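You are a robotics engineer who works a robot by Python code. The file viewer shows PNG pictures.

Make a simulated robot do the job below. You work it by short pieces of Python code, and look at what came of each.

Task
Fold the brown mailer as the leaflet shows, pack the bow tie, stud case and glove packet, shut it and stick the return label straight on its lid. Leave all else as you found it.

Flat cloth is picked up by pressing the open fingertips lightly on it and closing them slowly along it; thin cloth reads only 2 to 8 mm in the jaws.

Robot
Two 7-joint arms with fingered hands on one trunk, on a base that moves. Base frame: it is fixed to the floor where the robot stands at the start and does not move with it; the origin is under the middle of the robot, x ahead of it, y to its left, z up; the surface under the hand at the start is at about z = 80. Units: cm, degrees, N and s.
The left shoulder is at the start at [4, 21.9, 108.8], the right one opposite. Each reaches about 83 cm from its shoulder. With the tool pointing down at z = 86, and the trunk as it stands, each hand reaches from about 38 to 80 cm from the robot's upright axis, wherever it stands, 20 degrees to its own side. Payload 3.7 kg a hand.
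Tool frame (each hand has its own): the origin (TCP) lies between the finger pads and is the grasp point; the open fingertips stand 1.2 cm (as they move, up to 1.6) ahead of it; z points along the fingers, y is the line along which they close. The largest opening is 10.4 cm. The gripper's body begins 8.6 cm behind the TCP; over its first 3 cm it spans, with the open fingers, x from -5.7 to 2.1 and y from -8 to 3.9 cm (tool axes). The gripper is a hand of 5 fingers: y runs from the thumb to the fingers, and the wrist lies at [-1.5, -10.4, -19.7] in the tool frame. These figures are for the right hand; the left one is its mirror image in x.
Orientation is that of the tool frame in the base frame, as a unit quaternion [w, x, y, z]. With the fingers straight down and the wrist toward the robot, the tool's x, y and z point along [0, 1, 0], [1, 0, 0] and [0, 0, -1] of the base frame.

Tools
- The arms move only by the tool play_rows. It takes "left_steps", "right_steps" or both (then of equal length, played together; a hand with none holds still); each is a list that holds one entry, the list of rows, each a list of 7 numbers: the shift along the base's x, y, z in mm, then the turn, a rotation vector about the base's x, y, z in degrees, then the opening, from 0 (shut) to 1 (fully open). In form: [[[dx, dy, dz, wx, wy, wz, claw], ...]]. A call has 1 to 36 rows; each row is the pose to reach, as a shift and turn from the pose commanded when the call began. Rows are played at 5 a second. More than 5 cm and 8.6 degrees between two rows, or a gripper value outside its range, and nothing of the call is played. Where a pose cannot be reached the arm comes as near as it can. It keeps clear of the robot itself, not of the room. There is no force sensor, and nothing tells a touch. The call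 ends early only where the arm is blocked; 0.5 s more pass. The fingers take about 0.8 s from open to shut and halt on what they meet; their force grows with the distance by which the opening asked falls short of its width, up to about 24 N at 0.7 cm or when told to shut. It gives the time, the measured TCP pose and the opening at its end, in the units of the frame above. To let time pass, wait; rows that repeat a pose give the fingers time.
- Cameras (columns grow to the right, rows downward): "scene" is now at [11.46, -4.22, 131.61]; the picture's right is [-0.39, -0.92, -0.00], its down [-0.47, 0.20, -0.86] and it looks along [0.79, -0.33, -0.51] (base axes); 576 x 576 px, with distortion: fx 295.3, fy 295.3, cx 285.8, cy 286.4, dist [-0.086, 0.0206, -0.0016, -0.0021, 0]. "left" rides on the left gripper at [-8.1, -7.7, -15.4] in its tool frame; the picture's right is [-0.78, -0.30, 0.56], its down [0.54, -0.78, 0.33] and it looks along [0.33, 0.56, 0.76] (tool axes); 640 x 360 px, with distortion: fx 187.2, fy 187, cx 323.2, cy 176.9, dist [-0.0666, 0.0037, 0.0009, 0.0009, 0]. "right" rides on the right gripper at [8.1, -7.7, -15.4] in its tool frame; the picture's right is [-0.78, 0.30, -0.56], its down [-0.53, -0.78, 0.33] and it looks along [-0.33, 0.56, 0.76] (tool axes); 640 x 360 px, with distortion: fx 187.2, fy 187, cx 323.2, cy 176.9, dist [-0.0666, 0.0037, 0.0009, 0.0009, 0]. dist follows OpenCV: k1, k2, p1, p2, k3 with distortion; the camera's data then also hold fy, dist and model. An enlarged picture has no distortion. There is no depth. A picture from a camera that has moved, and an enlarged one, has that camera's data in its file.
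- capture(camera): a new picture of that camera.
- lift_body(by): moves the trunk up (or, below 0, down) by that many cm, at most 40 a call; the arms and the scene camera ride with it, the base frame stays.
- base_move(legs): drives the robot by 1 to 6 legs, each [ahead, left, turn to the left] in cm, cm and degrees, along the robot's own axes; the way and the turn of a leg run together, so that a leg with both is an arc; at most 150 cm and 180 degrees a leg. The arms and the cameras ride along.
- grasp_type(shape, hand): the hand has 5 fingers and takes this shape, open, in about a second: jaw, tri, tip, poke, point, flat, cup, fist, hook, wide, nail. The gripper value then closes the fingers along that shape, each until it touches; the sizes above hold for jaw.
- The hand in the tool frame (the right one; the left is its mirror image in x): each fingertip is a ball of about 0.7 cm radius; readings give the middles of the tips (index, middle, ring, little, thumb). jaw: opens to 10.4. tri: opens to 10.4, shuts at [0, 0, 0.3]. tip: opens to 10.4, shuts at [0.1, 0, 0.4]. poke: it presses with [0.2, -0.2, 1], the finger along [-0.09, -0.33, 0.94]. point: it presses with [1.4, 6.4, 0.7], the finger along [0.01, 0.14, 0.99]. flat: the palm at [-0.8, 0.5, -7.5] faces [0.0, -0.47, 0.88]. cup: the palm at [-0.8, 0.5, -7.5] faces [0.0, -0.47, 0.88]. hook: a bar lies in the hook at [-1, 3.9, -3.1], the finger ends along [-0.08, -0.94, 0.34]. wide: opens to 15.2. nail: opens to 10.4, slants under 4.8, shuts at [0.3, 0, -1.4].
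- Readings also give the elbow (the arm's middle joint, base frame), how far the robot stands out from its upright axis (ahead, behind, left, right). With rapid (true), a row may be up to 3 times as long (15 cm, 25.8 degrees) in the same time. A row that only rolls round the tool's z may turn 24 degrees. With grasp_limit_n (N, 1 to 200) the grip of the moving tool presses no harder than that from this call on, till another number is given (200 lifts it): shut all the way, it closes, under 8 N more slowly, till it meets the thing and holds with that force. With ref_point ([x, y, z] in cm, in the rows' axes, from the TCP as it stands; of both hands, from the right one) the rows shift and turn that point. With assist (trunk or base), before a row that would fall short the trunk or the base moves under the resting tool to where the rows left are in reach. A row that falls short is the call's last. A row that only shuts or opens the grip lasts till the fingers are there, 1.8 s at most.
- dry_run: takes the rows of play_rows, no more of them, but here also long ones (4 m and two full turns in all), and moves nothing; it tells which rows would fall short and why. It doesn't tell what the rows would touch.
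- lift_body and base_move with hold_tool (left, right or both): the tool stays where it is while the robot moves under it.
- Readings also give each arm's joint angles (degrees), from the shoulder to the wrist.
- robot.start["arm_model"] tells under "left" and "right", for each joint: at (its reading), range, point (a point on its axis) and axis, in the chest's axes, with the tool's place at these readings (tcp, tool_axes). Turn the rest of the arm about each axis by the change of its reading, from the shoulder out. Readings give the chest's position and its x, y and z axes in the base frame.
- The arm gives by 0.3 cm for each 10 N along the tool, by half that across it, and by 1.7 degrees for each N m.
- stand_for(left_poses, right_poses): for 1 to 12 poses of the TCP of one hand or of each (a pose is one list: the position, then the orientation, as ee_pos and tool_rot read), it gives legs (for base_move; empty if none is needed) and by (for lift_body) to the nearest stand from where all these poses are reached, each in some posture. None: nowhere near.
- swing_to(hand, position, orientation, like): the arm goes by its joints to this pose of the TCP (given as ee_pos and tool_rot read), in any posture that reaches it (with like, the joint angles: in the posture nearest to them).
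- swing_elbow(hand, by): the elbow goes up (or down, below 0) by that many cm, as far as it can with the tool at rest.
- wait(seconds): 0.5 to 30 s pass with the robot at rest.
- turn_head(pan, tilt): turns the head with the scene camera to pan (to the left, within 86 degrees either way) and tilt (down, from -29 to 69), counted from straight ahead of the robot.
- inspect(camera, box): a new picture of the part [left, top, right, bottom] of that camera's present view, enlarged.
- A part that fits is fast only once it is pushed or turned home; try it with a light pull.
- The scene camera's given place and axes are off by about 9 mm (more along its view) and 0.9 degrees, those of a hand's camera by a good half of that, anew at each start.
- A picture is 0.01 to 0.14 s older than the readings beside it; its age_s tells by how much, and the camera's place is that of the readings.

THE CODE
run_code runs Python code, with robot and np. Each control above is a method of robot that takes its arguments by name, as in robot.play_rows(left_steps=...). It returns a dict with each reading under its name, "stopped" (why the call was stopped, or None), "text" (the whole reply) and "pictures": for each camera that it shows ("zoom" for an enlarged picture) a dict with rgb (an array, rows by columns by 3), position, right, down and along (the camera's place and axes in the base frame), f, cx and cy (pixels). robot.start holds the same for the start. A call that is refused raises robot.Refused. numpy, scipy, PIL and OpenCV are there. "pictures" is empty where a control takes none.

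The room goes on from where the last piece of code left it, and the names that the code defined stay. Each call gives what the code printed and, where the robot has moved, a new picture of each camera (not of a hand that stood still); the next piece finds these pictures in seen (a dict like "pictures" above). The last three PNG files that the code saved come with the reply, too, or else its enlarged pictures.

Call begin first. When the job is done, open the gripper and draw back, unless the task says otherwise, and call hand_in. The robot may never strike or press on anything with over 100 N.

Request:
begin()

```text
The code runs in /workdir/runs/start0.
time_s: 0.0
left_ee_pos: [49.26, -0.24, 104.08]
left_tool_rot: [0.0, 0.707, 0.707, 0.0]
left_finger_gap: 10.34
left_shape: jaw
left_fingertips: [[-0.6, 5.87, 0.31], [1.08, 5.95, 0.47], [2.81, 6.01, 0.01], [4.33, 5.72, -1.85], [-0.01, -5.9, 0.17]]
left_joint angles: [97.4, 15.5, -70.1, 98.2, 62.6, -103.7, 74.3]
left_elbow: [34.68, 28.54, 113.3]
right_ee_pos: [32.43, -49.42, 108.78]
right_tool_rot: [0.001, 0.707, 0.707, 0.0]
right_finger_gap: 10.35
right_shape: jaw
right_fingertips: [[0.63, 5.78, 0.28], [-1.08, 5.86, 0.38], [-2.77, 5.96, 0.05], [-4.24, 5.7, -1.93], [-0.03, -5.96, 0.14]]
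right_joint angles: [-4.8, 80.3, 58.1, 107.9, 87.7, -107.2, 9.9]
right_elbow: [4.63, -53.79, 104.73]
trunk travel left (down, up): [-32.5, 14.6]
robot x, y, heading: [0.33, -0.2, -0.0]
stands out: [56.8, 38.7, 34.8, 59.5]
chest position: [0.16, -0.18, 108.75]
chest axes: [[1.0, 0.0, -0.001], [0.0, 1.0, 0.0021], [0.001, -0.0021, 1.0]]
head pan, tilt: [-22.9, 30.7]
at 0 s; pictures: scene, right, left
```

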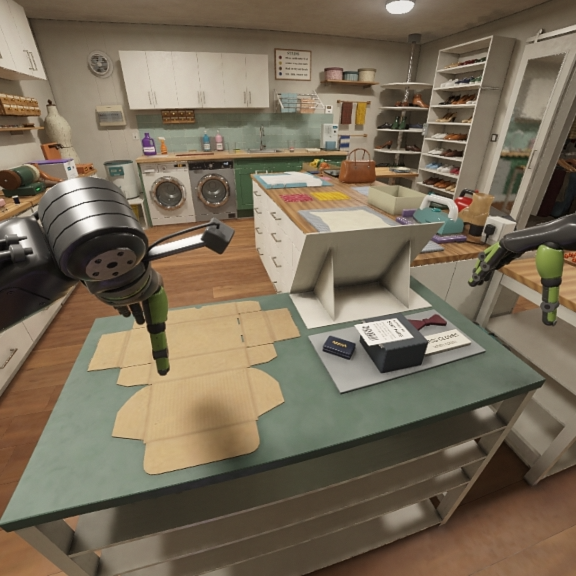

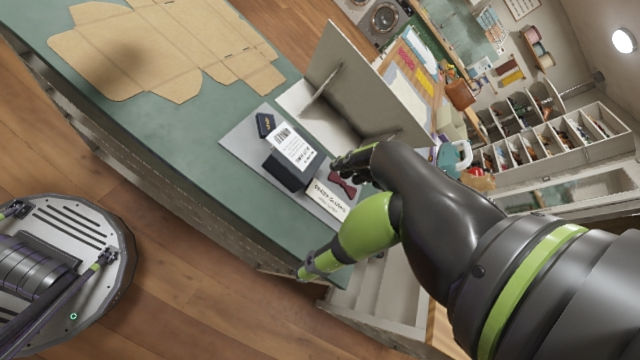

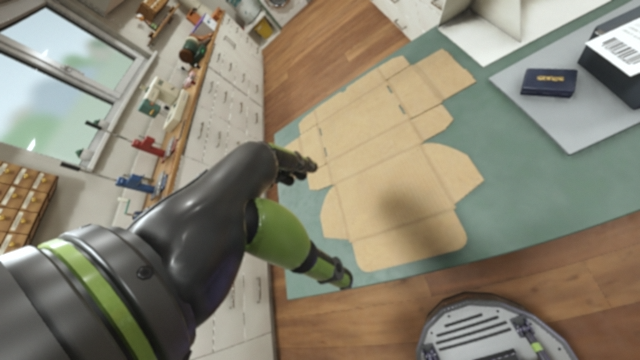

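```python
from PIL import Image
import json
print(robot.start.keys())
print({k:v for k,v in robot.start.items() if k not in ('pictures','text')})
def save(p,name): Image.fromarray(p['rgb']).save(name)
r=robot.inspect(camera='scene',box=[70,270,320,490]);save(r['pictures']['zoom'],'a.png');print(r['text'])
r=robot.inspect(camera='scene',box=[280,200,500,410]);save(r['pictures']['zoom'],'b.png')
print({k:v for k,v in r['pictures']['zoom'].items() if k!='rgb'}, r['pictures']['zoom']['rgb'].shape)
```

```text
dict_keys(['stopped', 'text', 'time_s', 'left_ee_pos', 'left_tool_rot', 'left_finger_gap', 'left_shape', 'left_fingertips', 'left_joint angles', 'left_elbow', 'right_ee_pos', 'right_tool_rot', 'right_finger_gap', 'right_shape', 'right_fingertips', 'right_joint angles', 'right_elbow', 'trunk travel left (down, up)', 'robot x, y, heading', 'stands out', 'chest position', 'chest axes', 'head pan, tilt', 'pictures', 'arm_model'])
{'stopped': None, 'time_s': 0.0, 'left_ee_pos': [49.26, -0.24, 104.08], 'left_tool_rot': [0.0, 0.707, 0.707, 0.0], 'left_finger_gap': 10.34, 'left_shape': 'jaw', 'left_fingertips': [[-0.6, 5.87, 0.31], [1.08, 5.95, 0.47], [2.81, 6.01, 0.01], [4.33, 5.72, -1.85], [-0.01, -5.9, 0.17]], 'left_joint angles': [97.4, 15.5, -70.1, 98.2, 62.6, -103.7, 74.3], 'left_elbow': [34.68, 28.54, 113.3], 'right_ee_pos': [32.43, -49.42, 108.78], 'right_tool_rot': [0.001, 0.707, 0.707, 0.0], 'right_finger_gap': 10.35, 'right_shape': 'jaw', 'right_fingertips': [[0.63, 5.78, 0.28], [-1.08, 5.86, 0.38], [-2.77, 5.96, 0.05], [-4.24, 5.7, -1.93], [-0.03, -5.96, 0.14]], 'right_joint angles': [-4.8, 80.3, 58.1, 107.9, 87.7, -107.2, 9.9], 'right_elbow': [4.63, -53.79, 104.73], 'trunk travel left (down, up)': [-32.5, 14.6], 'robot x, y, heading': [0.33, -0.2, -0.0], 'stands out':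 [56.8, 38.7, 34.8, 59.5], 'chest position': [0.16, -0.18, 108.75], 'chest axes': [[1.0, 0.0, -0.001], [0.0, 1.0, 0.0021], [0.001, -0.0021, 1.0]], 'head pan, tilt': [-22.9, 30.7], 'arm_model': {'left': {'at': [97.35, 15.51, -70.1, 98.23, 62.61, -103.71, 74.34], 'range': [[-66.0, 170.0], [-23.0, 147.0], [-147.0, 147.0], [2.0, 144.0], [-164.0, 164.0], [-115.0, 115.0], [-172.0, 172.0]], 'point': [[3.89, 15.29, 0.03], [3.89, 22.14, 0.02], [12.98, 24.69, 1.19], [34.61, 28.82, 4.69], [37.18, 20.34, 8.32], [38.51, 1.74, 15.29], [41.82, 1.72, 10.9]], 'axis': [[0.0, -1.0, 0.0021], [-0.129, 0.0021, 0.9916], [-0.9555, -0.2677, -0.1238], [0.2116, -0.3299, -0.92], [-0.0666, 0.9343, -0.3503], [-0.7684, -0.272, -0.5793], [-0.6026, 0.0026, 0.7981]], 'slides': [False, False, False, False, False, False, False], 'tcp': [48.97, 0.17, -4.42], 'tool_axes': [[-0.0001, 1.0, -0.0033], [1.0, 0.0001, 0.0009], [0.0009, -0.0033, -1.0]]}, 'right': {'at': [-4.83, 80.26, 58.11, 107.88, 87.69, -107.15, 9.92], 'range': [[-66.0, 170.0], [-23.0, 147.0], [-147.0, 147.0], [2.0, 144.0], [-164.0, 164.0], [-115.0, 115.0], [-172.0, 172.0]], 'point': [[3.89, -14.83, 0.09], [3.89, -21.68, 0.11], [3.75, -31.07, -1.48], [4.63, -53.24, -3.59], [10.33, -53.64, 4.1], [21.71, -50.3, 20.09], [25.03, -50.32, 15.71]], 'axis': [[0.0, -1.0, 0.0021], [-0.9965, 0.0002, 0.0832], [-0.0141, -0.9859, -0.1665], [-0.8028, -0.0882, 0.5897], [0.5716, 0.1675, 0.8032], [0.1372, -0.9847, 0.1077], [0.6044, -0.003, -0.7967]], 'slides': [False, False, False, False, False, False, False], 'tcp': [32.22, -48.87, 0.4], 'tool_axes': [[0.0001, 1.0, -0.0037], [1.0, -0.0001, 0.0033], [0.0033, -0.0037, -1.0]]}}}
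2.15 times; it has an f, cx and cy of its own
{'position': array([ 11.46,  -4.22, 131.61]), 'right': array([-0.3896, -0.921 , -0.0015]), 'down': array([-0.4704,  0.2005, -0.8594]), 'along': array([ 0.7917, -0.3341, -0.5114]), 'f': 726.4, 'cx': 14.1, 'cy': 237.3, 'age_s': 0.029} (576, 576, 3)
at 0 s; pictures: a.png, b.png
```

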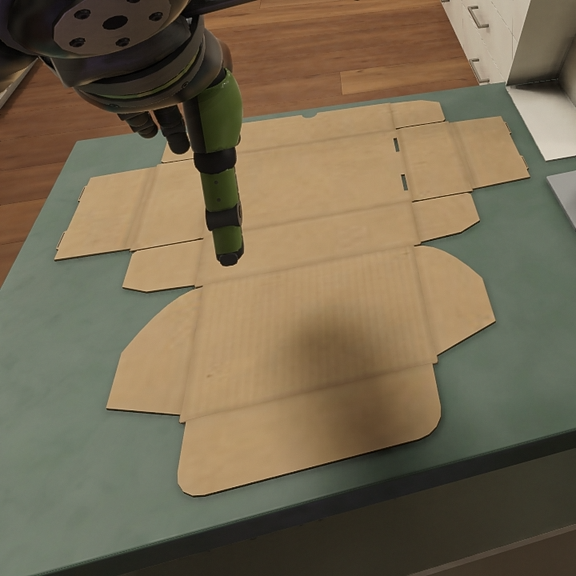

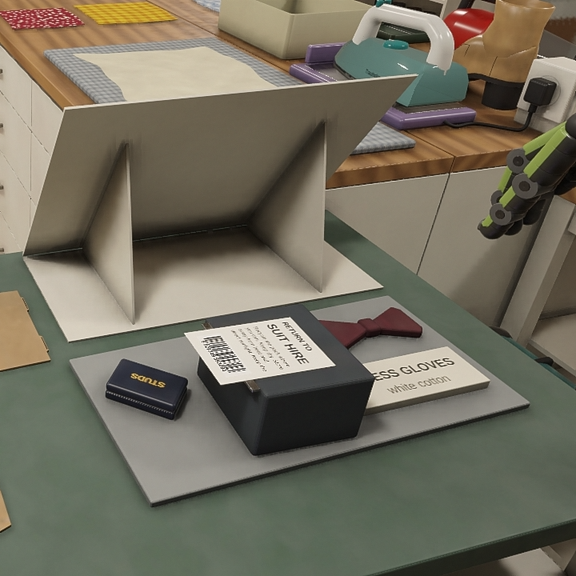

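```python
import cv2
from scipy.spatial.transform import Rotation as R
print({k:v for k,v in robot.start['pictures']['scene'].items() if k!='rgb'})
print({k:v for k,v in robot.start['pictures']['left'].items() if k!='rgb'})
def ray(p,u,v):
    fx=p['f'];fy=p.get('fy',fx)
    if p.get('dist') is not None:
        K=np.array([[fx,0,p['cx']],[0,fy,p['cy']],[0,0,1]])
        xy=cv2.undistortPointsIter(np.array([[[u,v]]],float),K,np.array(p['dist'],float),None,None,(3,100,1e-9))[0,0]
    else: xy=[(u-p['cx'])/fx,(v-p['cy'])/fy]
    d=np.array(p['right'])*xy[0]+np.array(p['down'])*xy[1]+np.array(p['along'])
    return np.array(p['position'],float),d/np.linalg.norm(d)
def onz(p,u,v,z=80):
    o,d=ray(p,u,v);return o+d*(z-o[2])/d[2]
def proj(p,X):
    X=np.atleast_2d(np.array(X,float))-p['position']
    c=np.stack([X@p['right'],X@p['down'],X@p['along']],1)
    fx=p['f'];fy=p.get('fy',fx)
    K=np.array([[fx,0,p['cx']],[0,fy,p['cy']],[0,0,1]])
    d=np.array(p['dist'],float) if p.get('dist') is not None else np.zeros(5)
    return cv2.projectPoints(c,np.zeros(3),np.zeros(3),K,d)[0][:,0]
def tri(*obs):
    A=np.zeros((3,3));b=np.zeros(3);L=[]
    for p,u,v in obs:
        o,d=ray(p,u,v);M=np.eye(3)-np.outer(d,d);A+=M;b+=M@o;L.append((o,M))
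    X=np.linalg.solve(A,b)
    return X,[round(float(np.linalg.norm(M@(X-o))),2) for o,M in L]
np.set_printoptions(precision=2,suppress=True,linewidth=150)
S=robot.start['pictures']['scene'];Lp=robot.start['pictures']['left'];Rp=robot.start['pictures']['right']
for n,(u,v) in dict(tNL=(0,524),tNR=(545,379),tFL=(96,319),tFR=(412,278),flapL=(146,472),flapR=(258,450),sideL=(88,371),sideR=(300,336),standNL=(307,328),standNR=(431,306),standFL=(290,294),trayNL=(340,392),trayNR=(485,351),trayFL=(308,336)).items(): print(n,onz(S,u,v))
print(tri((S,305,234),(Rp,329,20)),tri((S,443,223),(Rp,437,148)))
print(tri((S,340,392),(Rp,218,141),(Lp,571,153)))
```

```text
{'position': array([ 11.46,  -4.22, 131.61]), 'right': array([-0.3896, -0.921 , -0.0015]), 'down': array([-0.4704,  0.2005, -0.8594]), 'along': array([ 0.7917, -0.3341, -0.5114]), 'f': 295.3, 'cx': 285.8, 'cy': 286.4, 'fy': 295.3, 'dist': array([-0.086 ,  0.0206, -0.0016, -0.0021,  0.    ]), 'model': 'radial', 'age_s': 0.029}
{'position': array([ 41.59,  -8.5 , 119.63]), 'right': array([-0.2975, -0.775 , -0.5575]), 'down': array([-0.7765,  0.5362, -0.3311]), 'along': array([ 0.5556,  0.3343, -0.7613]), 'f': 187.2, 'cx': 323.2, 'cy': 176.9, 'fy': 187.0, 'dist': array([-0.0666,  0.0037,  0.0009,  0.0009,  0.    ]), 'model': 'radial', 'age_s': 0.018}
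tNL [43.43 28.93 80.  ]
tNR [ 28.34 -77.26  80.  ]
tFL [95.86 21.18 80.  ]
tFR [ 78.75 -82.65  80.  ]
flapL [43.66  8.01 80.  ]
flapR [ 40.36 -10.98  80.  ]
sideL [73.45 20.51 80.  ]
sideR [ 66.   -31.33  80.  ]
standNL [ 68.3  -34.56  80.  ]
standNR [ 62.37 -75.14  80.  ]
standFL [ 86.33 -37.31  80.  ]
trayNL [ 45.77 -31.35  80.  ]
trayNR [ 41.1  -72.51  80.  ]
trayFL [ 65.15 -33.3   80.  ]
(array([ 75.56, -36.59, 105.27]), [0.65, 0.65]) (array([ 69.53, -79.38, 104.8 ]), [0.62, 0.62])
(array([ 47.2 , -31.95,  79.67]), [1.01, 0.98, 0.26])
at 0 s; pictures: none, as the robot has not moved
```

```python
ims=[]
for pan,tilt in [(70,40),(20,30),(-70,40)]:
    r=robot.turn_head(pan=pan,tilt=tilt)
    p=r['pictures']['scene']; ims.append(p); save(p,f'h{pan}.png')
print(r['text'])
```

```text
Traceback (most recent call last):
  File "code3", line 4, in <module>
    p=r['pictures']['scene']; ims.append(p); save(p,f'h{pan}.png')
      ~~~~~~~~~~~~~^^^^^^^^^
KeyError: 'scene'
at 2 s; pictures: scene
```

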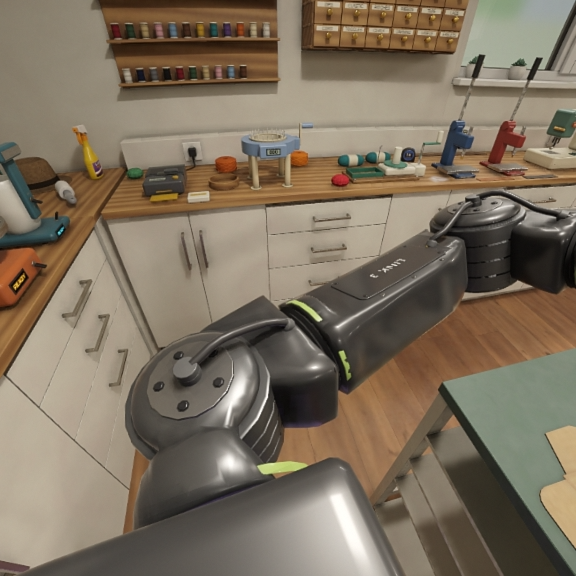

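```python
ims=[seen['scene']]
def cap(c): return robot.capture(camera=c)['pictures'][c]
for pan,tilt in [(25,30),(-70,40),(-25,35)]:
    r=robot.turn_head(pan=pan,tilt=tilt)
    p=cap('scene'); ims.append(p); save(p,f'h{pan}.png')
print(r['text'])
```

```text
time_s: 7.2
left_ee_pos: [49.23, -0.26, 104.08]
left_tool_rot: [-0.001, 0.707, 0.707, 0.0]
left_finger_gap: 10.34
left_shape: jaw
left_fingertips: [[-0.6, 5.87, 0.31], [1.08, 5.95, 0.47], [2.81, 6.01, 0.01], [4.33, 5.72, -1.85], [-0.01, -5.9, 0.17]]
left_joint angles: [97.4, 15.4, -70.1, 98.2, 62.6, -103.8, 74.3]
left_elbow: [34.58, 28.53, 113.44]
right_ee_pos: [32.41, -49.45, 108.79]
right_tool_rot: [-0.001, 0.707, 0.707, 0.0]
right_finger_gap: 10.35
right_shape: jaw
right_fingertips: [[0.63, 5.78, 0.28], [-1.08, 5.86, 0.38], [-2.77, 5.96, 0.05], [-4.24, 5.7, -1.93], [-0.03, -5.96, 0.14]]
right_joint angles: [-4.8, 80.3, 58.1, 107.8, 87.7, -107.2, 9.9]
right_elbow: [4.63, -53.79, 104.73]
trunk travel left (down, up): [-32.5, 14.6]
robot x, y, heading: [0.33, -0.2, -0.0]
stands out: [56.8, 38.7, 34.8, 59.5]
chest position: [0.16, -0.18, 108.75]
chest axes: [[1.0, 0.0, -0.001], [0.0, 1.0, 0.0021], [0.001, -0.0021, 1.0]]
head pan, tilt: [-25.0, 35.0]
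at 7 s; pictures: scene, h25.png, h-70.png, h-25.png
```

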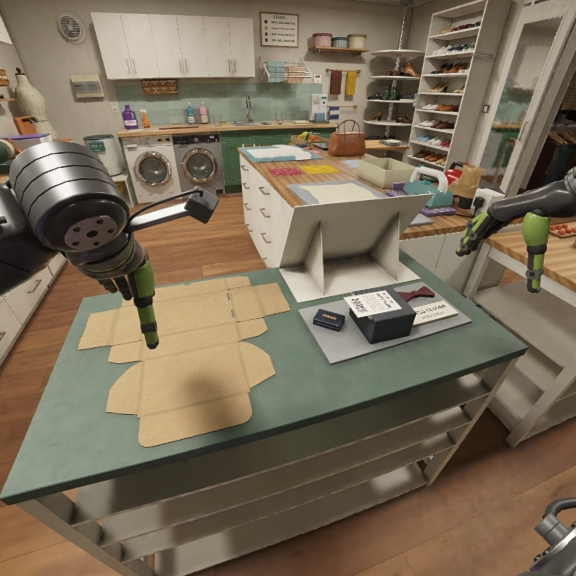

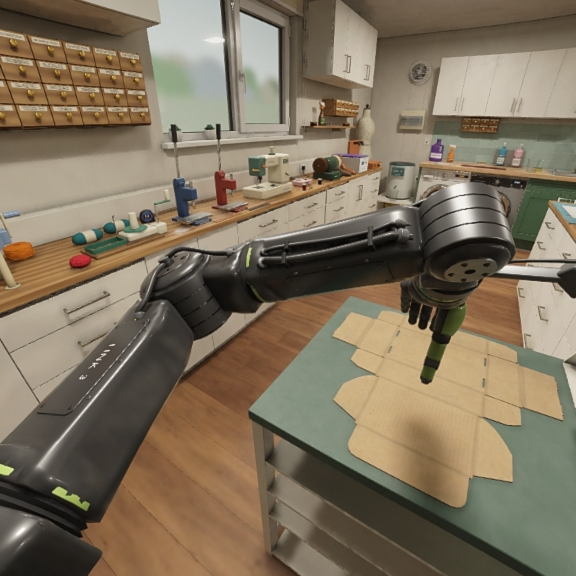

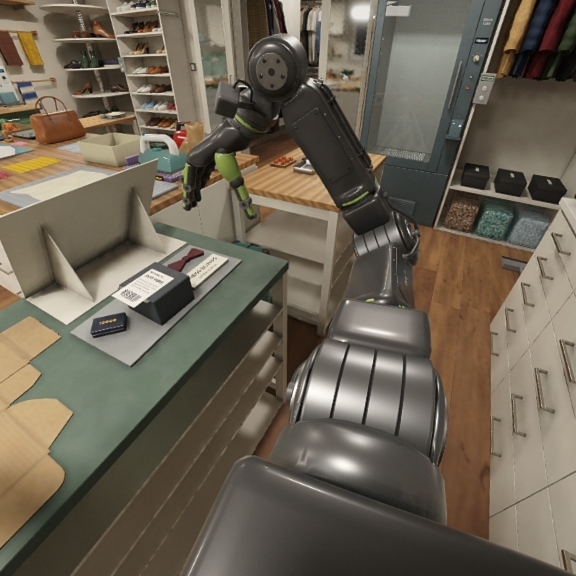

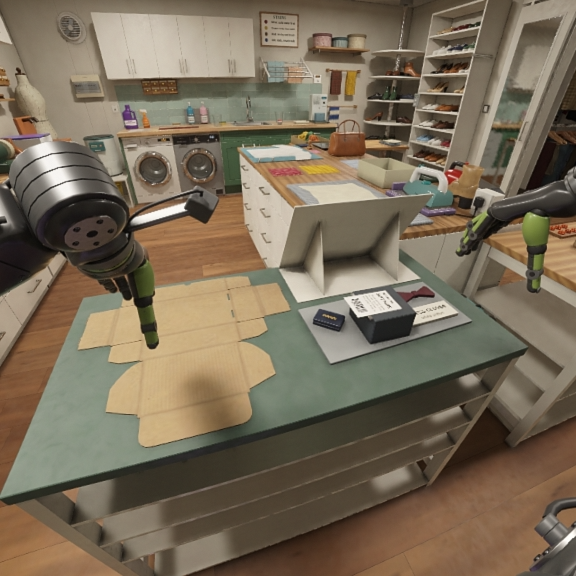

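```python
h70,h25,hm70,hm25=ims
print('left counter floor',onz(h25,190,370,0),onz(h25,255,318,0), 'top edge',onz(h25,0,305,90),onz(h25,380,168,90))
print('h70 counter top',onz(h70,103,215,90),onz(h70,440,190,90),onz(h70,0,378,90))
print('h70 floor',onz(h70,126,530,0),onz(h70,520,288,0))
print('back counter',onz(hm70,490,560,0),onz(hm70,490,325,0),onz(hm70,560,200,90))
print('island',onz(hm25,243,224,0),onz(hm25,265,266,0),onz(hm25,238,150,90),onz(hm25,290,205,90),onz(hm25,400,240,90),onz(hm25,470,230,90))
print('cart',onz(hm70,322,338,0),onz(hm70,338,209,85),onz(hm25,512,446,0))
print('table leg',onz(h25,270,556,0),onz(h25,249,412,80),onz(hm25,430,487,0))
```

```text
left counter floor [101.95 110.7    0.  ] [165.18 101.95   0.  ] top edge [ 35.01 100.58  90.  ] [329.51  49.36  90.  ]
h70 counter top [-19.98 105.91  90.  ] [93.53 85.91 90.  ] [-29.81  47.69  90.  ]
h70 floor [-41.79  46.4    0.  ] [216.05  95.08   0.  ]
back counter [-56.87 -42.14   0.  ] [ -72.59 -162.49    0.  ] [ -55.28 -133.24   90.  ]
island [308.31 -90.72   0.  ] [214.49 -79.58   0.  ] [236.53 -70.88  90.  ] [113.95 -54.26  90.  ] [ 71.32 -72.26  90.  ] [  67.13 -101.01   90.  ]
cart [  23.28 -118.5     0.  ] [  20.9  -104.86   85.  ] [  21.83 -122.59    0.  ]
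table leg [42.3  24.79  0.  ] [42.96 27.2  80.  ] [ 27.14 -76.15   0.  ]
at 7 s; pictures: none, as the robot has not moved
```

```python
AM=robot.start['arm_model']
def q2R(q): return R.from_quat([q[1],q[2],q[3],q[0]]).as_matrix()
def R2q(M):
    x,y,z,w=R.from_matrix(M).as_quat();return [float(w),float(x),float(y),float(z)]
def rv(v): return R.from_rotvec(np.radians(v)).as_matrix()
def Rx(a): return rv([a,0,0])
def Ry(a): return rv([0,a,0])
def Rz(a): return rv([0,0,a])
def fk_chest(h,q):
    m=AM[h];T=np.eye(4);pts=[];axs=[]
    for i in range(7):
        a=np.array(m['axis'][i]);a=a/np.linalg.norm(a);p=np.array(m['point'][i])
        pts.append(T[:3,:3]@p+T[:3,3]);axs.append(T[:3,:3]@a)
        Ri=cv2.Rodrigues(a*np.radians(q[i]-m['at'][i]))[0];Ti=np.eye(4);Ti[:3,:3]=Ri;Ti[:3,3]=p-Ri@p
        T=T@Ti
    return T[:3,:3]@np.array(m['tcp'])+T[:3,3],T[:3,:3]@np.array(m['tool_axes']).T,np.array(pts),np.array(axs)
for h in ('left','right'):
    p,M,pts,ax=fk_chest(h,[0]*7);print(h,p);print(M);print(np.hstack([pts,ax]))
for u,v in [(135,260),(130,225),(100,198),(50,193),(0,205),(120,305),(80,335),(30,358)]: print(onz(Rp,u,v,20),onz(Rp,u,v,30))
print()
for u,v in [(416,355),(430,312),(465,293),(520,305),(560,335)]: print(onz(Lp,u,v,20),onz(Lp,u,v,30))
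print(tri((S,330,196),(Rp,411,60)), tri((S,490,233),(Rp,487,182)))
save(robot.inspect(camera='right',box=[0,170,190,360])['pictures']['zoom'],'a.png')
```

```text
left [  0.46  20.47 -83.01]
[[ 0.   0.8 -0.6]
 [ 1.  -0.  -0. ]
 [-0.  -0.6 -0.8]]
[[  3.89  15.29   0.03   0.    -1.     0.  ]
 [  3.89  22.14   0.02   1.     0.     0.  ]
 [  3.9   22.12  -9.5   -0.     0.     1.  ]
 [  5.93  22.08 -31.7   -0.    -1.     0.  ]
 [  3.94  22.06 -41.07  -0.     0.     1.  ]
 [  3.96  22.02 -60.98  -0.    -1.     0.  ]
 [  3.97  22.   -66.48  -0.     0.     1.  ]]
right [  0.44 -20.33 -82.93]
[[ 0.   0.8 -0.6]
 [ 1.  -0.  -0. ]
 [-0.  -0.6 -0.8]]
[[  3.89 -14.83   0.09   0.    -1.     0.  ]
 [  3.89 -21.68   0.11  -1.     0.    -0.  ]
 [  3.89 -21.7   -9.41   0.    -0.    -1.  ]
 [  5.92 -21.75 -31.61  -0.    -1.     0.  ]
 [  3.92 -21.76 -40.98   0.    -0.    -1.  ]
 [  3.94 -21.79 -60.89  -0.    -1.     0.  ]
 [  3.94 -21.81 -66.38   0.    -0.    -1.  ]]
[ 14.55 -23.46  20.  ] [ 15.53 -25.18  30.  ]
[ 25.02 -13.76  20.  ] [ 24.99 -16.41  30.  ]
[28.8   1.76 20.  ] [28.41 -2.38 30.  ]
[21.85 16.5  20.  ] [22.13 10.94 30.  ]
[10.62 25.89 20.  ] [11.98 19.43 30.  ]
[ -0.88 -28.34  20.  ] [  1.58 -29.59  30.  ]
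[-13.61 -22.5   20.  ] [ -9.93 -24.31  30.  ]
[-23.8  -13.66  20.  ] [-19.14 -16.32  30.  ]

[12.63 25.01 20.  ] [15.54 21.65 30.  ]
[25.47 11.87 20.  ] [27.08  9.83 30.  ]
[27.64 -4.15 20.  ] [29.04 -4.59 30.  ]
[ 18.04 -18.64  20.  ] [ 20.4  -17.62  30.  ]
[  6.   -24.14  20.  ] [  9.57 -22.57  30.  ]
(array([118.12, -69.32, 102.46]), [0.74, 0.74]) (array([ 39.26, -56.82, 117.23]), [3.59, 3.59])
at 7 s; pictures: a.png
```

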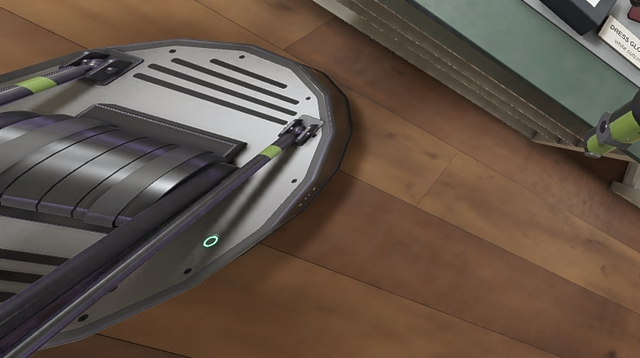

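```python
ST={}
def upd(r):
    for k,v in r.items():
        if k not in('pictures','text'): ST[k]=v
    return r
def brief(r=None,hs=('left','right')):
    if r is not None:
        upd(r)
        if r.get('stopped'): print('STOPPED:',r['stopped'])
    for h in hs:
        M=q2R(ST[h+'_tool_rot'])
        print(h[0],np.array(ST[h+'_ee_pos']),'y',M[:,1],'z',M[:,2],'gap',ST[h+'_finger_gap'],'q',ST[h+'_joint angles'])
r=upd(robot.lift_body(by=13))
r=robot.base_move(legs=[[0,-35,0],[0,0,40]])
brief(r);print(r['text'])
r=upd(robot.turn_head(pan=-50,tilt=40))
```

```text
l [ 37.6   -3.75 117.06] y [ 0.76  0.65 -0.  ] z [-0.  0. -1.] gap 10.34 q [97.5, 15.5, -70.1, 98.3, 62.7, -103.8, 74.4]
r [ 56.71 -51.92 121.78] y [ 0.76  0.65 -0.  ] z [-0.  0. -1.] gap 10.35 q [-4.4, 80.1, 58.0, 107.9, 87.7, -107.5, 9.9]
time_s: 14.1
left_ee_pos: [37.6, -3.75, 117.06]
left_tool_rot: [-0.001, 0.419, 0.908, 0.0]
left_finger_gap: 10.34
left_shape: jaw
left_fingertips: [[-0.6, 5.87, 0.31], [1.08, 5.95, 0.47], [2.81, 6.01, 0.01], [4.33, 5.72, -1.85], [-0.01, -5.9, 0.17]]
left_joint angles: [97.5, 15.5, -70.1, 98.3, 62.7, -103.8, 74.4]
left_elbow: [7.8, 8.61, 126.4]
right_ee_pos: [56.71, -51.92, 121.78]
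right_tool_rot: [-0.001, 0.418, 0.908, 0.0]
right_finger_gap: 10.35
right_shape: jaw
right_fingertips: [[0.63, 5.78, 0.28], [-1.08, 5.86, 0.38], [-2.77, 5.96, 0.05], [-4.24, 5.7, -1.93], [-0.03, -5.96, 0.14]]
right_joint angles: [-4.4, 80.1, 58.0, 107.9, 87.7, -107.5, 9.9]
right_elbow: [38.35, -73.08, 118.13]
trunk travel left (down, up): [-45.5, 1.6]
robot x, y, heading: [0.01, -35.61, 40.7]
stands out: [56.8, 30.2, 34.7, 59.5]
chest position: [0.38, -35.56, 121.74]
chest axes: [[0.7603, 0.6496, -0.0015], [-0.6496, 0.7603, 0.0024], [0.0027, -0.0008, 1.0]]
head pan, tilt: [-25.0, 35.0]
at 15 s; pictures: scene, right, left
```

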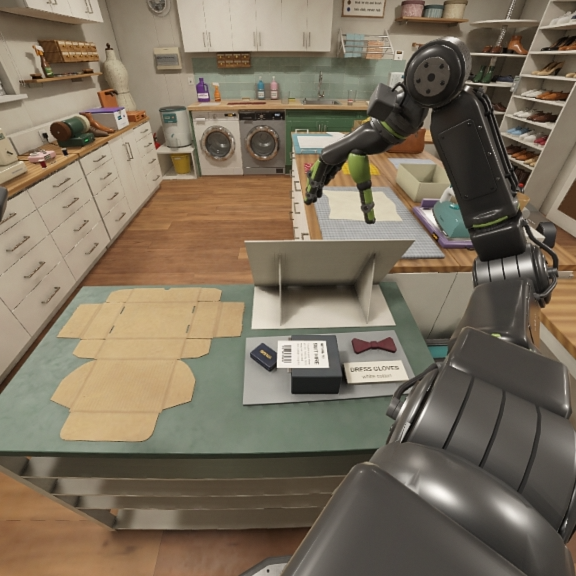

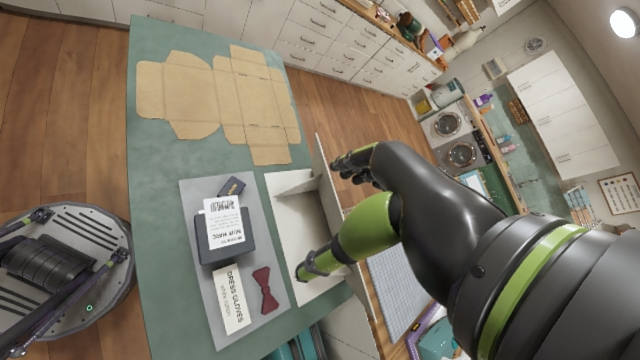

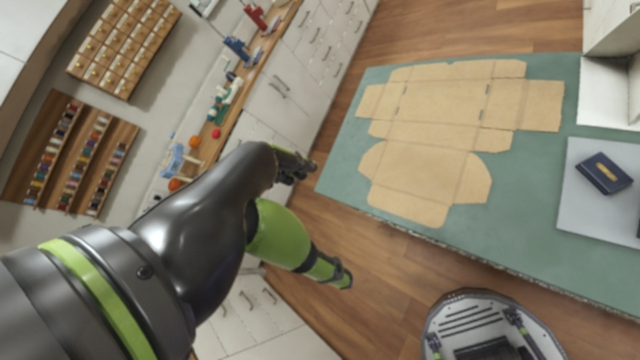

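```python
S2=seen['scene'];Rp2=seen['right'];Lp2=seen['left']
from scipy.optimize import minimize, least_squares
def fk(h,q):
    p,M,pts,ax=fk_chest(h,q);C=np.array(ST['chest axes']).T;c=np.array(ST['chest position'])
    return C@p+c,C@M,pts@C.T+c
CAM={'right':(np.array([8.1,-7.7,-15.4]),np.array([[-0.78,0.30,-0.56],[-0.53,-0.78,0.33],[-0.33,0.56,0.76]])),
     'left':(np.array([-8.1,-7.7,-15.4]),np.array([[-0.78,-0.30,0.56],[0.54,-0.78,0.33],[0.33,0.56,0.76]]))}
print(fk('right',ST['right_joint angles'])[0],ST['right_ee_pos'])
print(tri((S,305,234),(S2,245,241)),tri((S,443,223),(S2,414,241)))
ctr=np.array([78,-58,92.5]);nrm=np.array([0.91,-0.13,0.4])
def cost(q):
    p,M,pts=fk('right',q);c=p+M@CAM['right'][0];A=CAM['right'][1]@M.T
    d=ctr-c;e=A@d/np.linalg.norm(d)
    want=np.array([-0.45,-0.2,0.87]);want/=np.linalg.norm(want)
    J=(d@nrm)/np.linalg.norm(d)+3*(1-e@want)
    J+=0.02*max(0,114-p[2])**2+0.02*max(0,120-pts[5][2])**2+0.02*max(0,118-pts[3][2])**2+0.02*max(0,118-c[2])**2
    return J
rng=np.random.default_rng(0);b=[(a+8,c-8) for a,c in AM['right']['range']];res=[]
for i in range(8):
    q0=np.array(ST['right_joint angles'])+rng.normal(0,40,7)*(i>0)
    o=minimize(cost,np.clip(q0,[x[0] for x in b],[x[1] for x in b]),bounds=b);res.append(o)
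    p,M,pts=fk('right',o.x);print(round(o.fun,2),o.x,p,p+M@CAM['right'][0],pts[3],pts[5])
```

```text
[ 56.56 -51.8  121.97] [56.74, -51.83, 121.79]
(array([ 74.66, -36.19, 104.93]), [0.01, 0.01]) (array([ 68.57, -78.31, 104.57]), [0.0, 0.0])
-0.54 [ -55.26  132.78   -8.92   20.86  156.   -107.     81.24] [ 71.44 -57.42 113.77] [ 83.74 -58.76 128.23] [ 46.86 -55.23 132.31] [ 75.79 -58.8  135.66]
-0.54 [ -55.26  132.78   -8.91   20.86  156.   -107.     81.23] [ 71.44 -57.42 113.77] [ 83.74 -58.76 128.23] [ 46.86 -55.23 132.31] [ 75.79 -58.81 135.66]
-0.23 [  57.89   74.78  -15.95   57.63   91.58 -107.   -164.  ] [ 74.34 -53.29 113.57] [ 71.6  -69.74 122.73] [ 43.68 -67.11 118.71] [ 69.63 -64.74 132.19]
-0.54 [ -55.26  132.78   -8.91   20.86  156.   -107.     81.24] [ 71.45 -57.42 113.77] [ 83.74 -58.76 128.23] [ 46.86 -55.23 132.31] [ 75.79 -58.81 135.66]
-0.54 [ -55.28  132.79   -8.93   20.84  156.   -107.     81.16] [ 71.44 -57.43 113.77] [ 83.74 -58.75 128.23] [ 46.86 -55.23 132.3 ] [ 75.79 -58.8  135.66]
-0.54 [ -55.26  132.78   -8.9    20.86  156.   -107.     81.26] [ 71.45 -57.42 113.77] [ 83.74 -58.76 128.23] [ 46.86 -55.23 132.31] [ 75.79 -58.81 135.66]
-0.54 [ -55.26  132.78   -8.91   20.86  156.   -107.     81.23] [ 71.44 -57.42 113.77] [ 83.74 -58.76 128.23] [ 46.86 -55.23 132.31] [ 75.79 -58.8  135.66]
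-0.51 [ -44.05  127.28   -2.77   28.53  143.25 -103.42   75.35] [ 70.5  -60.27 114.98] [ 82.24 -61.2  129.93] [ 45.07 -59.14 134.15] [ 74.05 -62.77 136.92]
at 15 s; pictures: none, as the robot has not moved
```

```python
def cost2(q):
    p,M,pts=fk('right',q)
    return cost(q)+0.05*max(0,118-p[2])**2
o=minimize(cost2,res[0].x,bounds=b);qv=o.x
p,M,pts=fk('right',qv);print(o.fun,qv,p,p+M@CAM['right'][0])
q0=np.array(ST['right_joint angles'])
zs=[]
for t in np.linspace(0,1,9):
    pp,MM,pts=fk('right',q0+(qv-q0)*t);print(pp,pts[3],pts[5]);zs.append(pp[2])
if min(zs)>113:
    r=upd(robot.play_rows(right_steps=[[[0,0,0,0,0,0,0.1]]]))
    r=robot.swing_to(hand='right',position=list(map(float,p)),orientation=R2q(M),like=list(map(float,qv)));brief(r)
```

```text
-0.504030667076506 [ -48.16  135.01  -14.43   23.2   156.   -107.     78.77] [ 71.08 -57.74 117.91] [ 82.71 -58.43 132.94]
[ 56.56 -51.8  121.97] [ 38.48 -72.97 117.94] [ 49.58 -59.75 141.68]
[ 56.66 -50.96 118.52] [ 39.   -72.81 121.4 ] [ 55.97 -57.57 139.87]
[ 56.84 -51.07 115.72] [ 39.73 -71.94 124.67] [ 61.5  -56.53 136.9 ]
[ 57.51 -51.88 113.65] [ 40.62 -70.4  127.63] [ 65.93 -56.88 133.76]
[ 58.9  -53.24 112.33] [ 41.64 -68.27 130.18] [ 69.24 -58.39 131.48]
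[ 61.07 -54.98 111.88] [ 42.73 -65.61 132.26] [ 71.57 -60.35 130.89]
[ 63.95 -56.77 112.55] [ 43.82 -62.49 133.78] [ 73.12 -61.74 132.33]
[ 67.37 -57.99 114.56] [ 44.84 -59.02 134.73] [ 74.07 -61.5  135.61]
[ 71.08 -57.74 117.91] [ 45.71 -55.27 135.07] [ 74.43 -58.75 139.99]
at 15 s; pictures: none, as the robot has not moved
```

```python
r=upd(robot.play_rows(right_steps=[[[0,0,0,0,0,0,0.1]]]))
r=robot.swing_to(hand='right',position=list(map(float,p)),orientation=R2q(M),like=list(map(float,qv)));brief(r)
```

```text
l [ 37.64  -3.67 117.18] y [ 0.76  0.65 -0.  ] z [-0.  0. -1.] gap 10.34 q [97.6, 15.5, -70.0, 98.4, 62.9, -104.0, 74.5]
r [ 71.24 -57.87 117.71] y [-0.07 -0.86 -0.5 ] z [-0.21  0.5  -0.84] gap 0.96 q [-47.0, 134.1, -9.5, 23.8, 150.6, -107.5, 80.1]
at 22 s; pictures: scene, right
```

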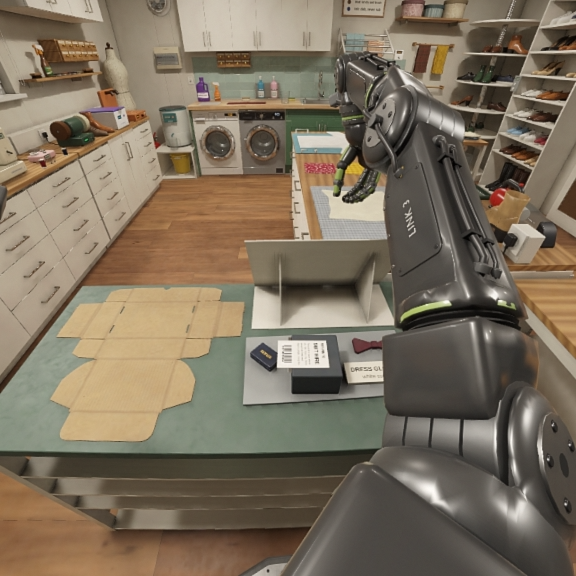

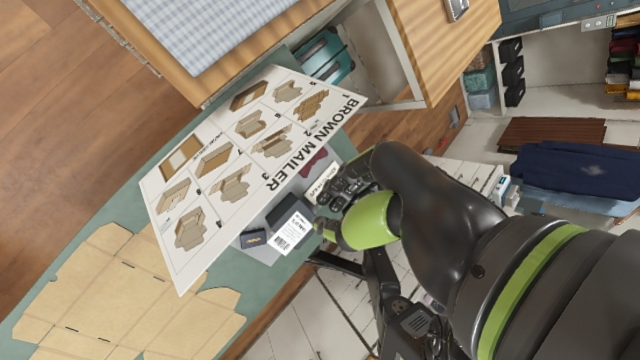

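```python
PL=seen['right']
def zoom(c,box): return robot.inspect(camera=c,box=[int(x) for x in box])['pictures']['zoom']
TL=tri((S,443,223),(S2,414,241),(PL,367,99))[0];TR=tri((S,305,234),(S2,245,241),(PL,180,296))[0]
BL=onz(PL,273,64,80.3);BR=onz(PL,139,181,80.3);print(TL,TR,BL,BR)
tiles=[]
for u in range(130,370,70):
    for v in range(55,300,45):
        tiles.append(zoom('right',[u,v,u+104,v+58]))
def rect(tiles,O,U,V,W,H):
    uu,vv=np.meshgrid(np.linspace(0,1,W),np.linspace(0,1,H))
    X=O+uu[...,None]*U+vv[...,None]*V
    out=np.zeros((H,W,3));wt=np.zeros((H,W))+1e-6
    for t in tiles:
        Y=X-t['position'];z=Y@t['along'];x=(Y@t['right'])/z*t['f']+t['cx'];y=(Y@t['down'])/z*t.get('fy',t['f'])+t['cy']
        h,w=t['rgb'].shape[:2]
        ww=np.clip(np.minimum(np.minimum(x,w-1-x),np.minimum(y,h-1-y)),0,30)*(z>0)
        out+=cv2.remap(t['rgb'],x.astype('f4'),y.astype('f4'),cv2.INTER_CUBIC)*ww[...,None];wt+=ww
    return (out/wt[...,None]).astype('u1')
U=TR-TL;V=(BL+BR-TL-TR)/2
im=rect(tiles,TL-0.03*U-0.03*V,U*1.06,V*1.08,1700,1130);Image.fromarray(im).save('leaf.png')
```

```text
[ 68.11 -78.08 104.94] [ 74.2  -35.9  105.31] [ 82.91 -80.11  80.3 ] [ 89.5  -38.57  80.3 ]
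at 22 s; pictures: leaf.png
```

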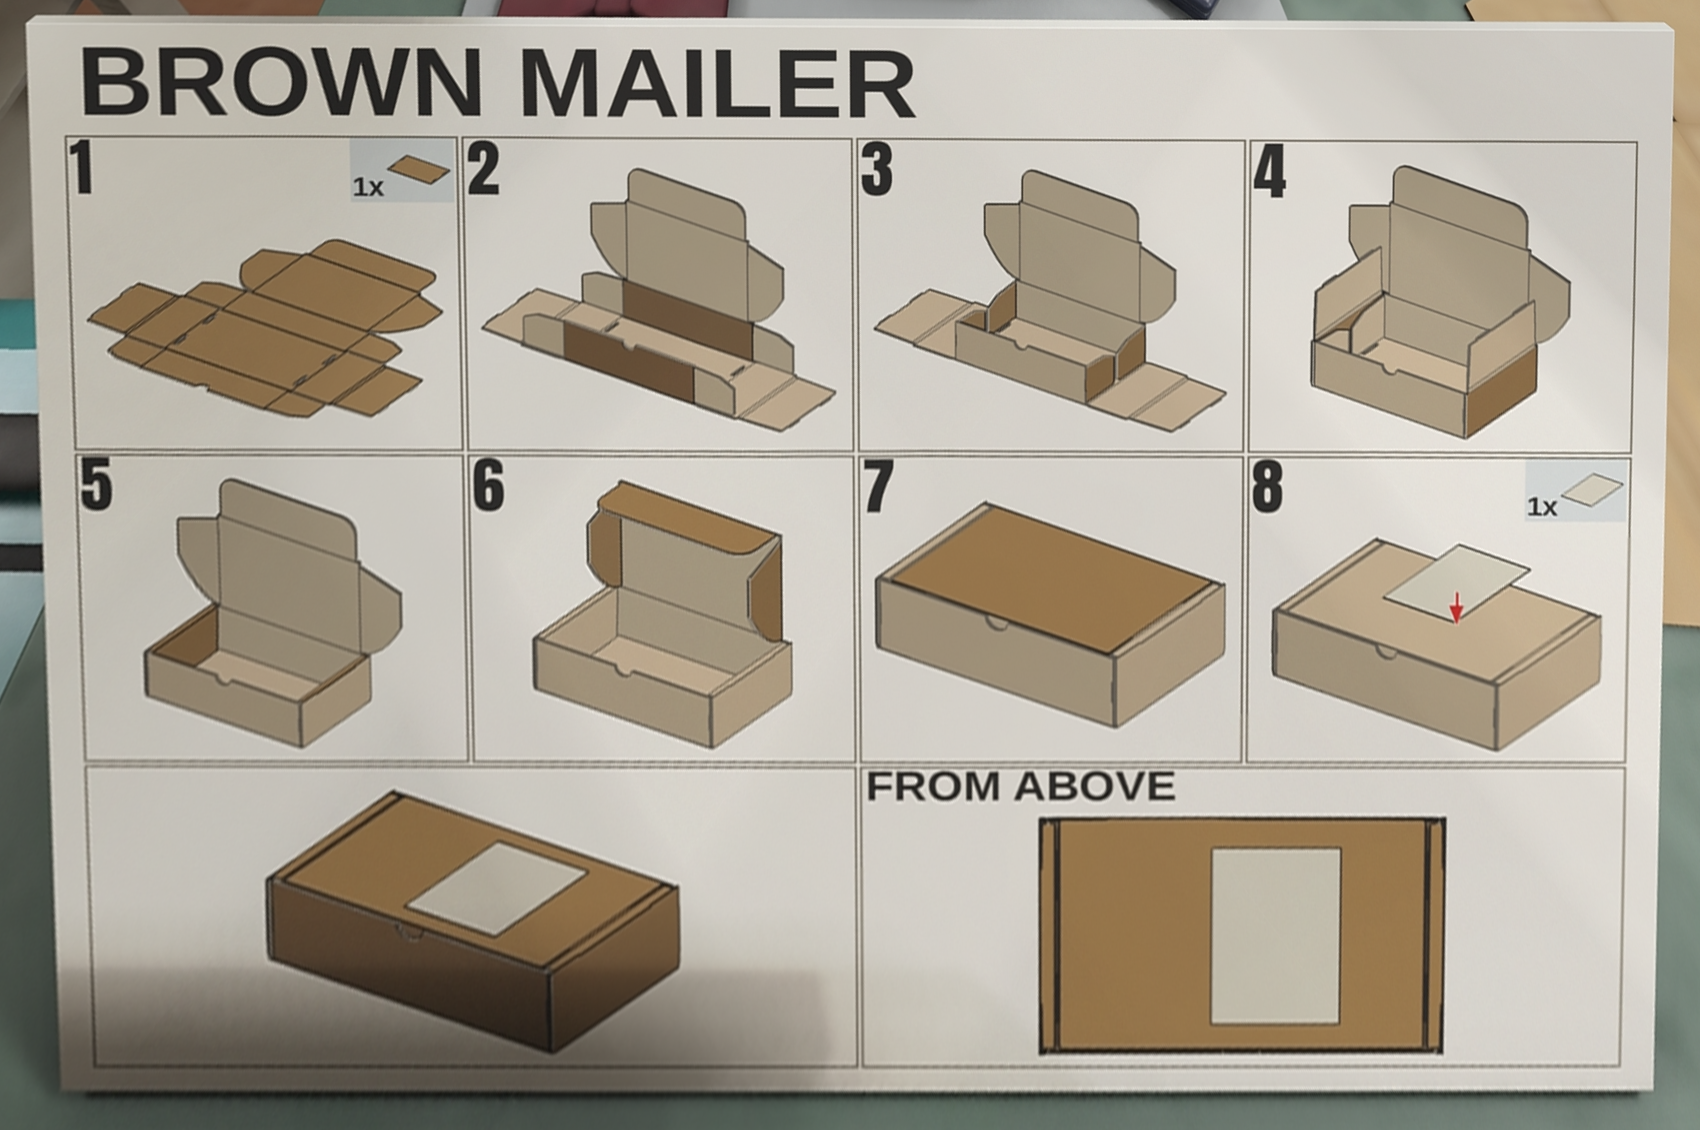

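```python
Z_items_R=zoom('right',[225,140,385,280])
r=robot.swing_to(hand='right',position=[52,-55,120],orientation=R2q(Rz(30)@np.array([[0,1,0],[1,0,0],[0,0,-1.]])),like=[-4.4, 80.1, 58.0, 107.9, 87.7, -107.5, 9.9]);brief(r)
def topview(tiles,x0,x1,y0,y1,z,ppc=20,ang=0,c=(0,0),grid=5,name=None):
    # picture: up = +x(local), right = -y(local)
    A=Rz(ang);O=A@np.array([x1,y1,0])+np.array([c[0],c[1],z]);U=A@np.array([0,y0-y1,0.]);V=A@np.array([x0-x1,0,0.])
    W=int((y1-y0)*ppc)+1;H=int((x1-x0)*ppc)+1
    im=np.ascontiguousarray(rect(tiles,O,U,V,W,H))
    if grid:
        for x in np.arange(np.ceil(x0/grid)*grid,x1+1e-6,grid):
            for y in np.arange(np.ceil(y0/grid)*grid,y1+1e-6,grid):
                cv2.drawMarker(im,(int(round((y1-y)*ppc)),int(round((x1-x)*ppc))),(255,0,0),cv2.MARKER_CROSS,7,1)
            cv2.putText(im,f'{x:g}',(2,int((x1-x)*ppc)+4),0,0.45,(255,255,0),1)
        for y in np.arange(np.ceil(y0/grid)*grid,y1+1e-6,grid): cv2.putText(im,f'{y:g}',(int((y1-y)*ppc)-8,12),0,0.45,(255,255,0),1)
    if name: Image.fromarray(im).save(name)
    return im
def tiles_of(c,pts,n=2,m=12):
    p=cap(c);uv=proj(p,pts);H,W=p['rgb'].shape[:2]
    u0,v0=np.maximum(uv.min(0)-m,0);u1,v1=np.minimum(uv.max(0)+m,[W,H])
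    T=[];du=(u1-u0)/n;dv=(v1-v0)/n
    for i in range(n):
        for j in range(n):
            T.append(zoom(c,[max(0,u0+i*du-8),max(0,v0+j*dv-8),min(W,u0+(i+1)*du+8),min(H,v0+(j+1)*dv+8)]))
    return T
cor=[[38,-33,80],[38,24,80],[96,24,80],[96,-33,80]]
TS=tiles_of('scene',cor,3);TLf=tiles_of('left',cor,3)
topview(TS,36,98,-36,28,80.3,16,name='a.png');topview(TLf,36,98,-36,28,80.3,16,name='b.png');
```

```text
l [ 37.62  -3.67 117.18] y [ 0.76  0.65 -0.  ] z [-0.  0. -1.] gap 10.34 q [97.4, 15.4, -70.2, 98.1, 62.7, -103.7, 74.3]
r [ 51.93 -54.86 120.01] y [ 0.87  0.5  -0.  ] z [-0. -0. -1.] gap 0.96 q [60.8, 130.0, -39.8, 120.2, 111.9, -66.5, 13.3]
at 26 s; pictures: scene, right, a.png, b.png
```

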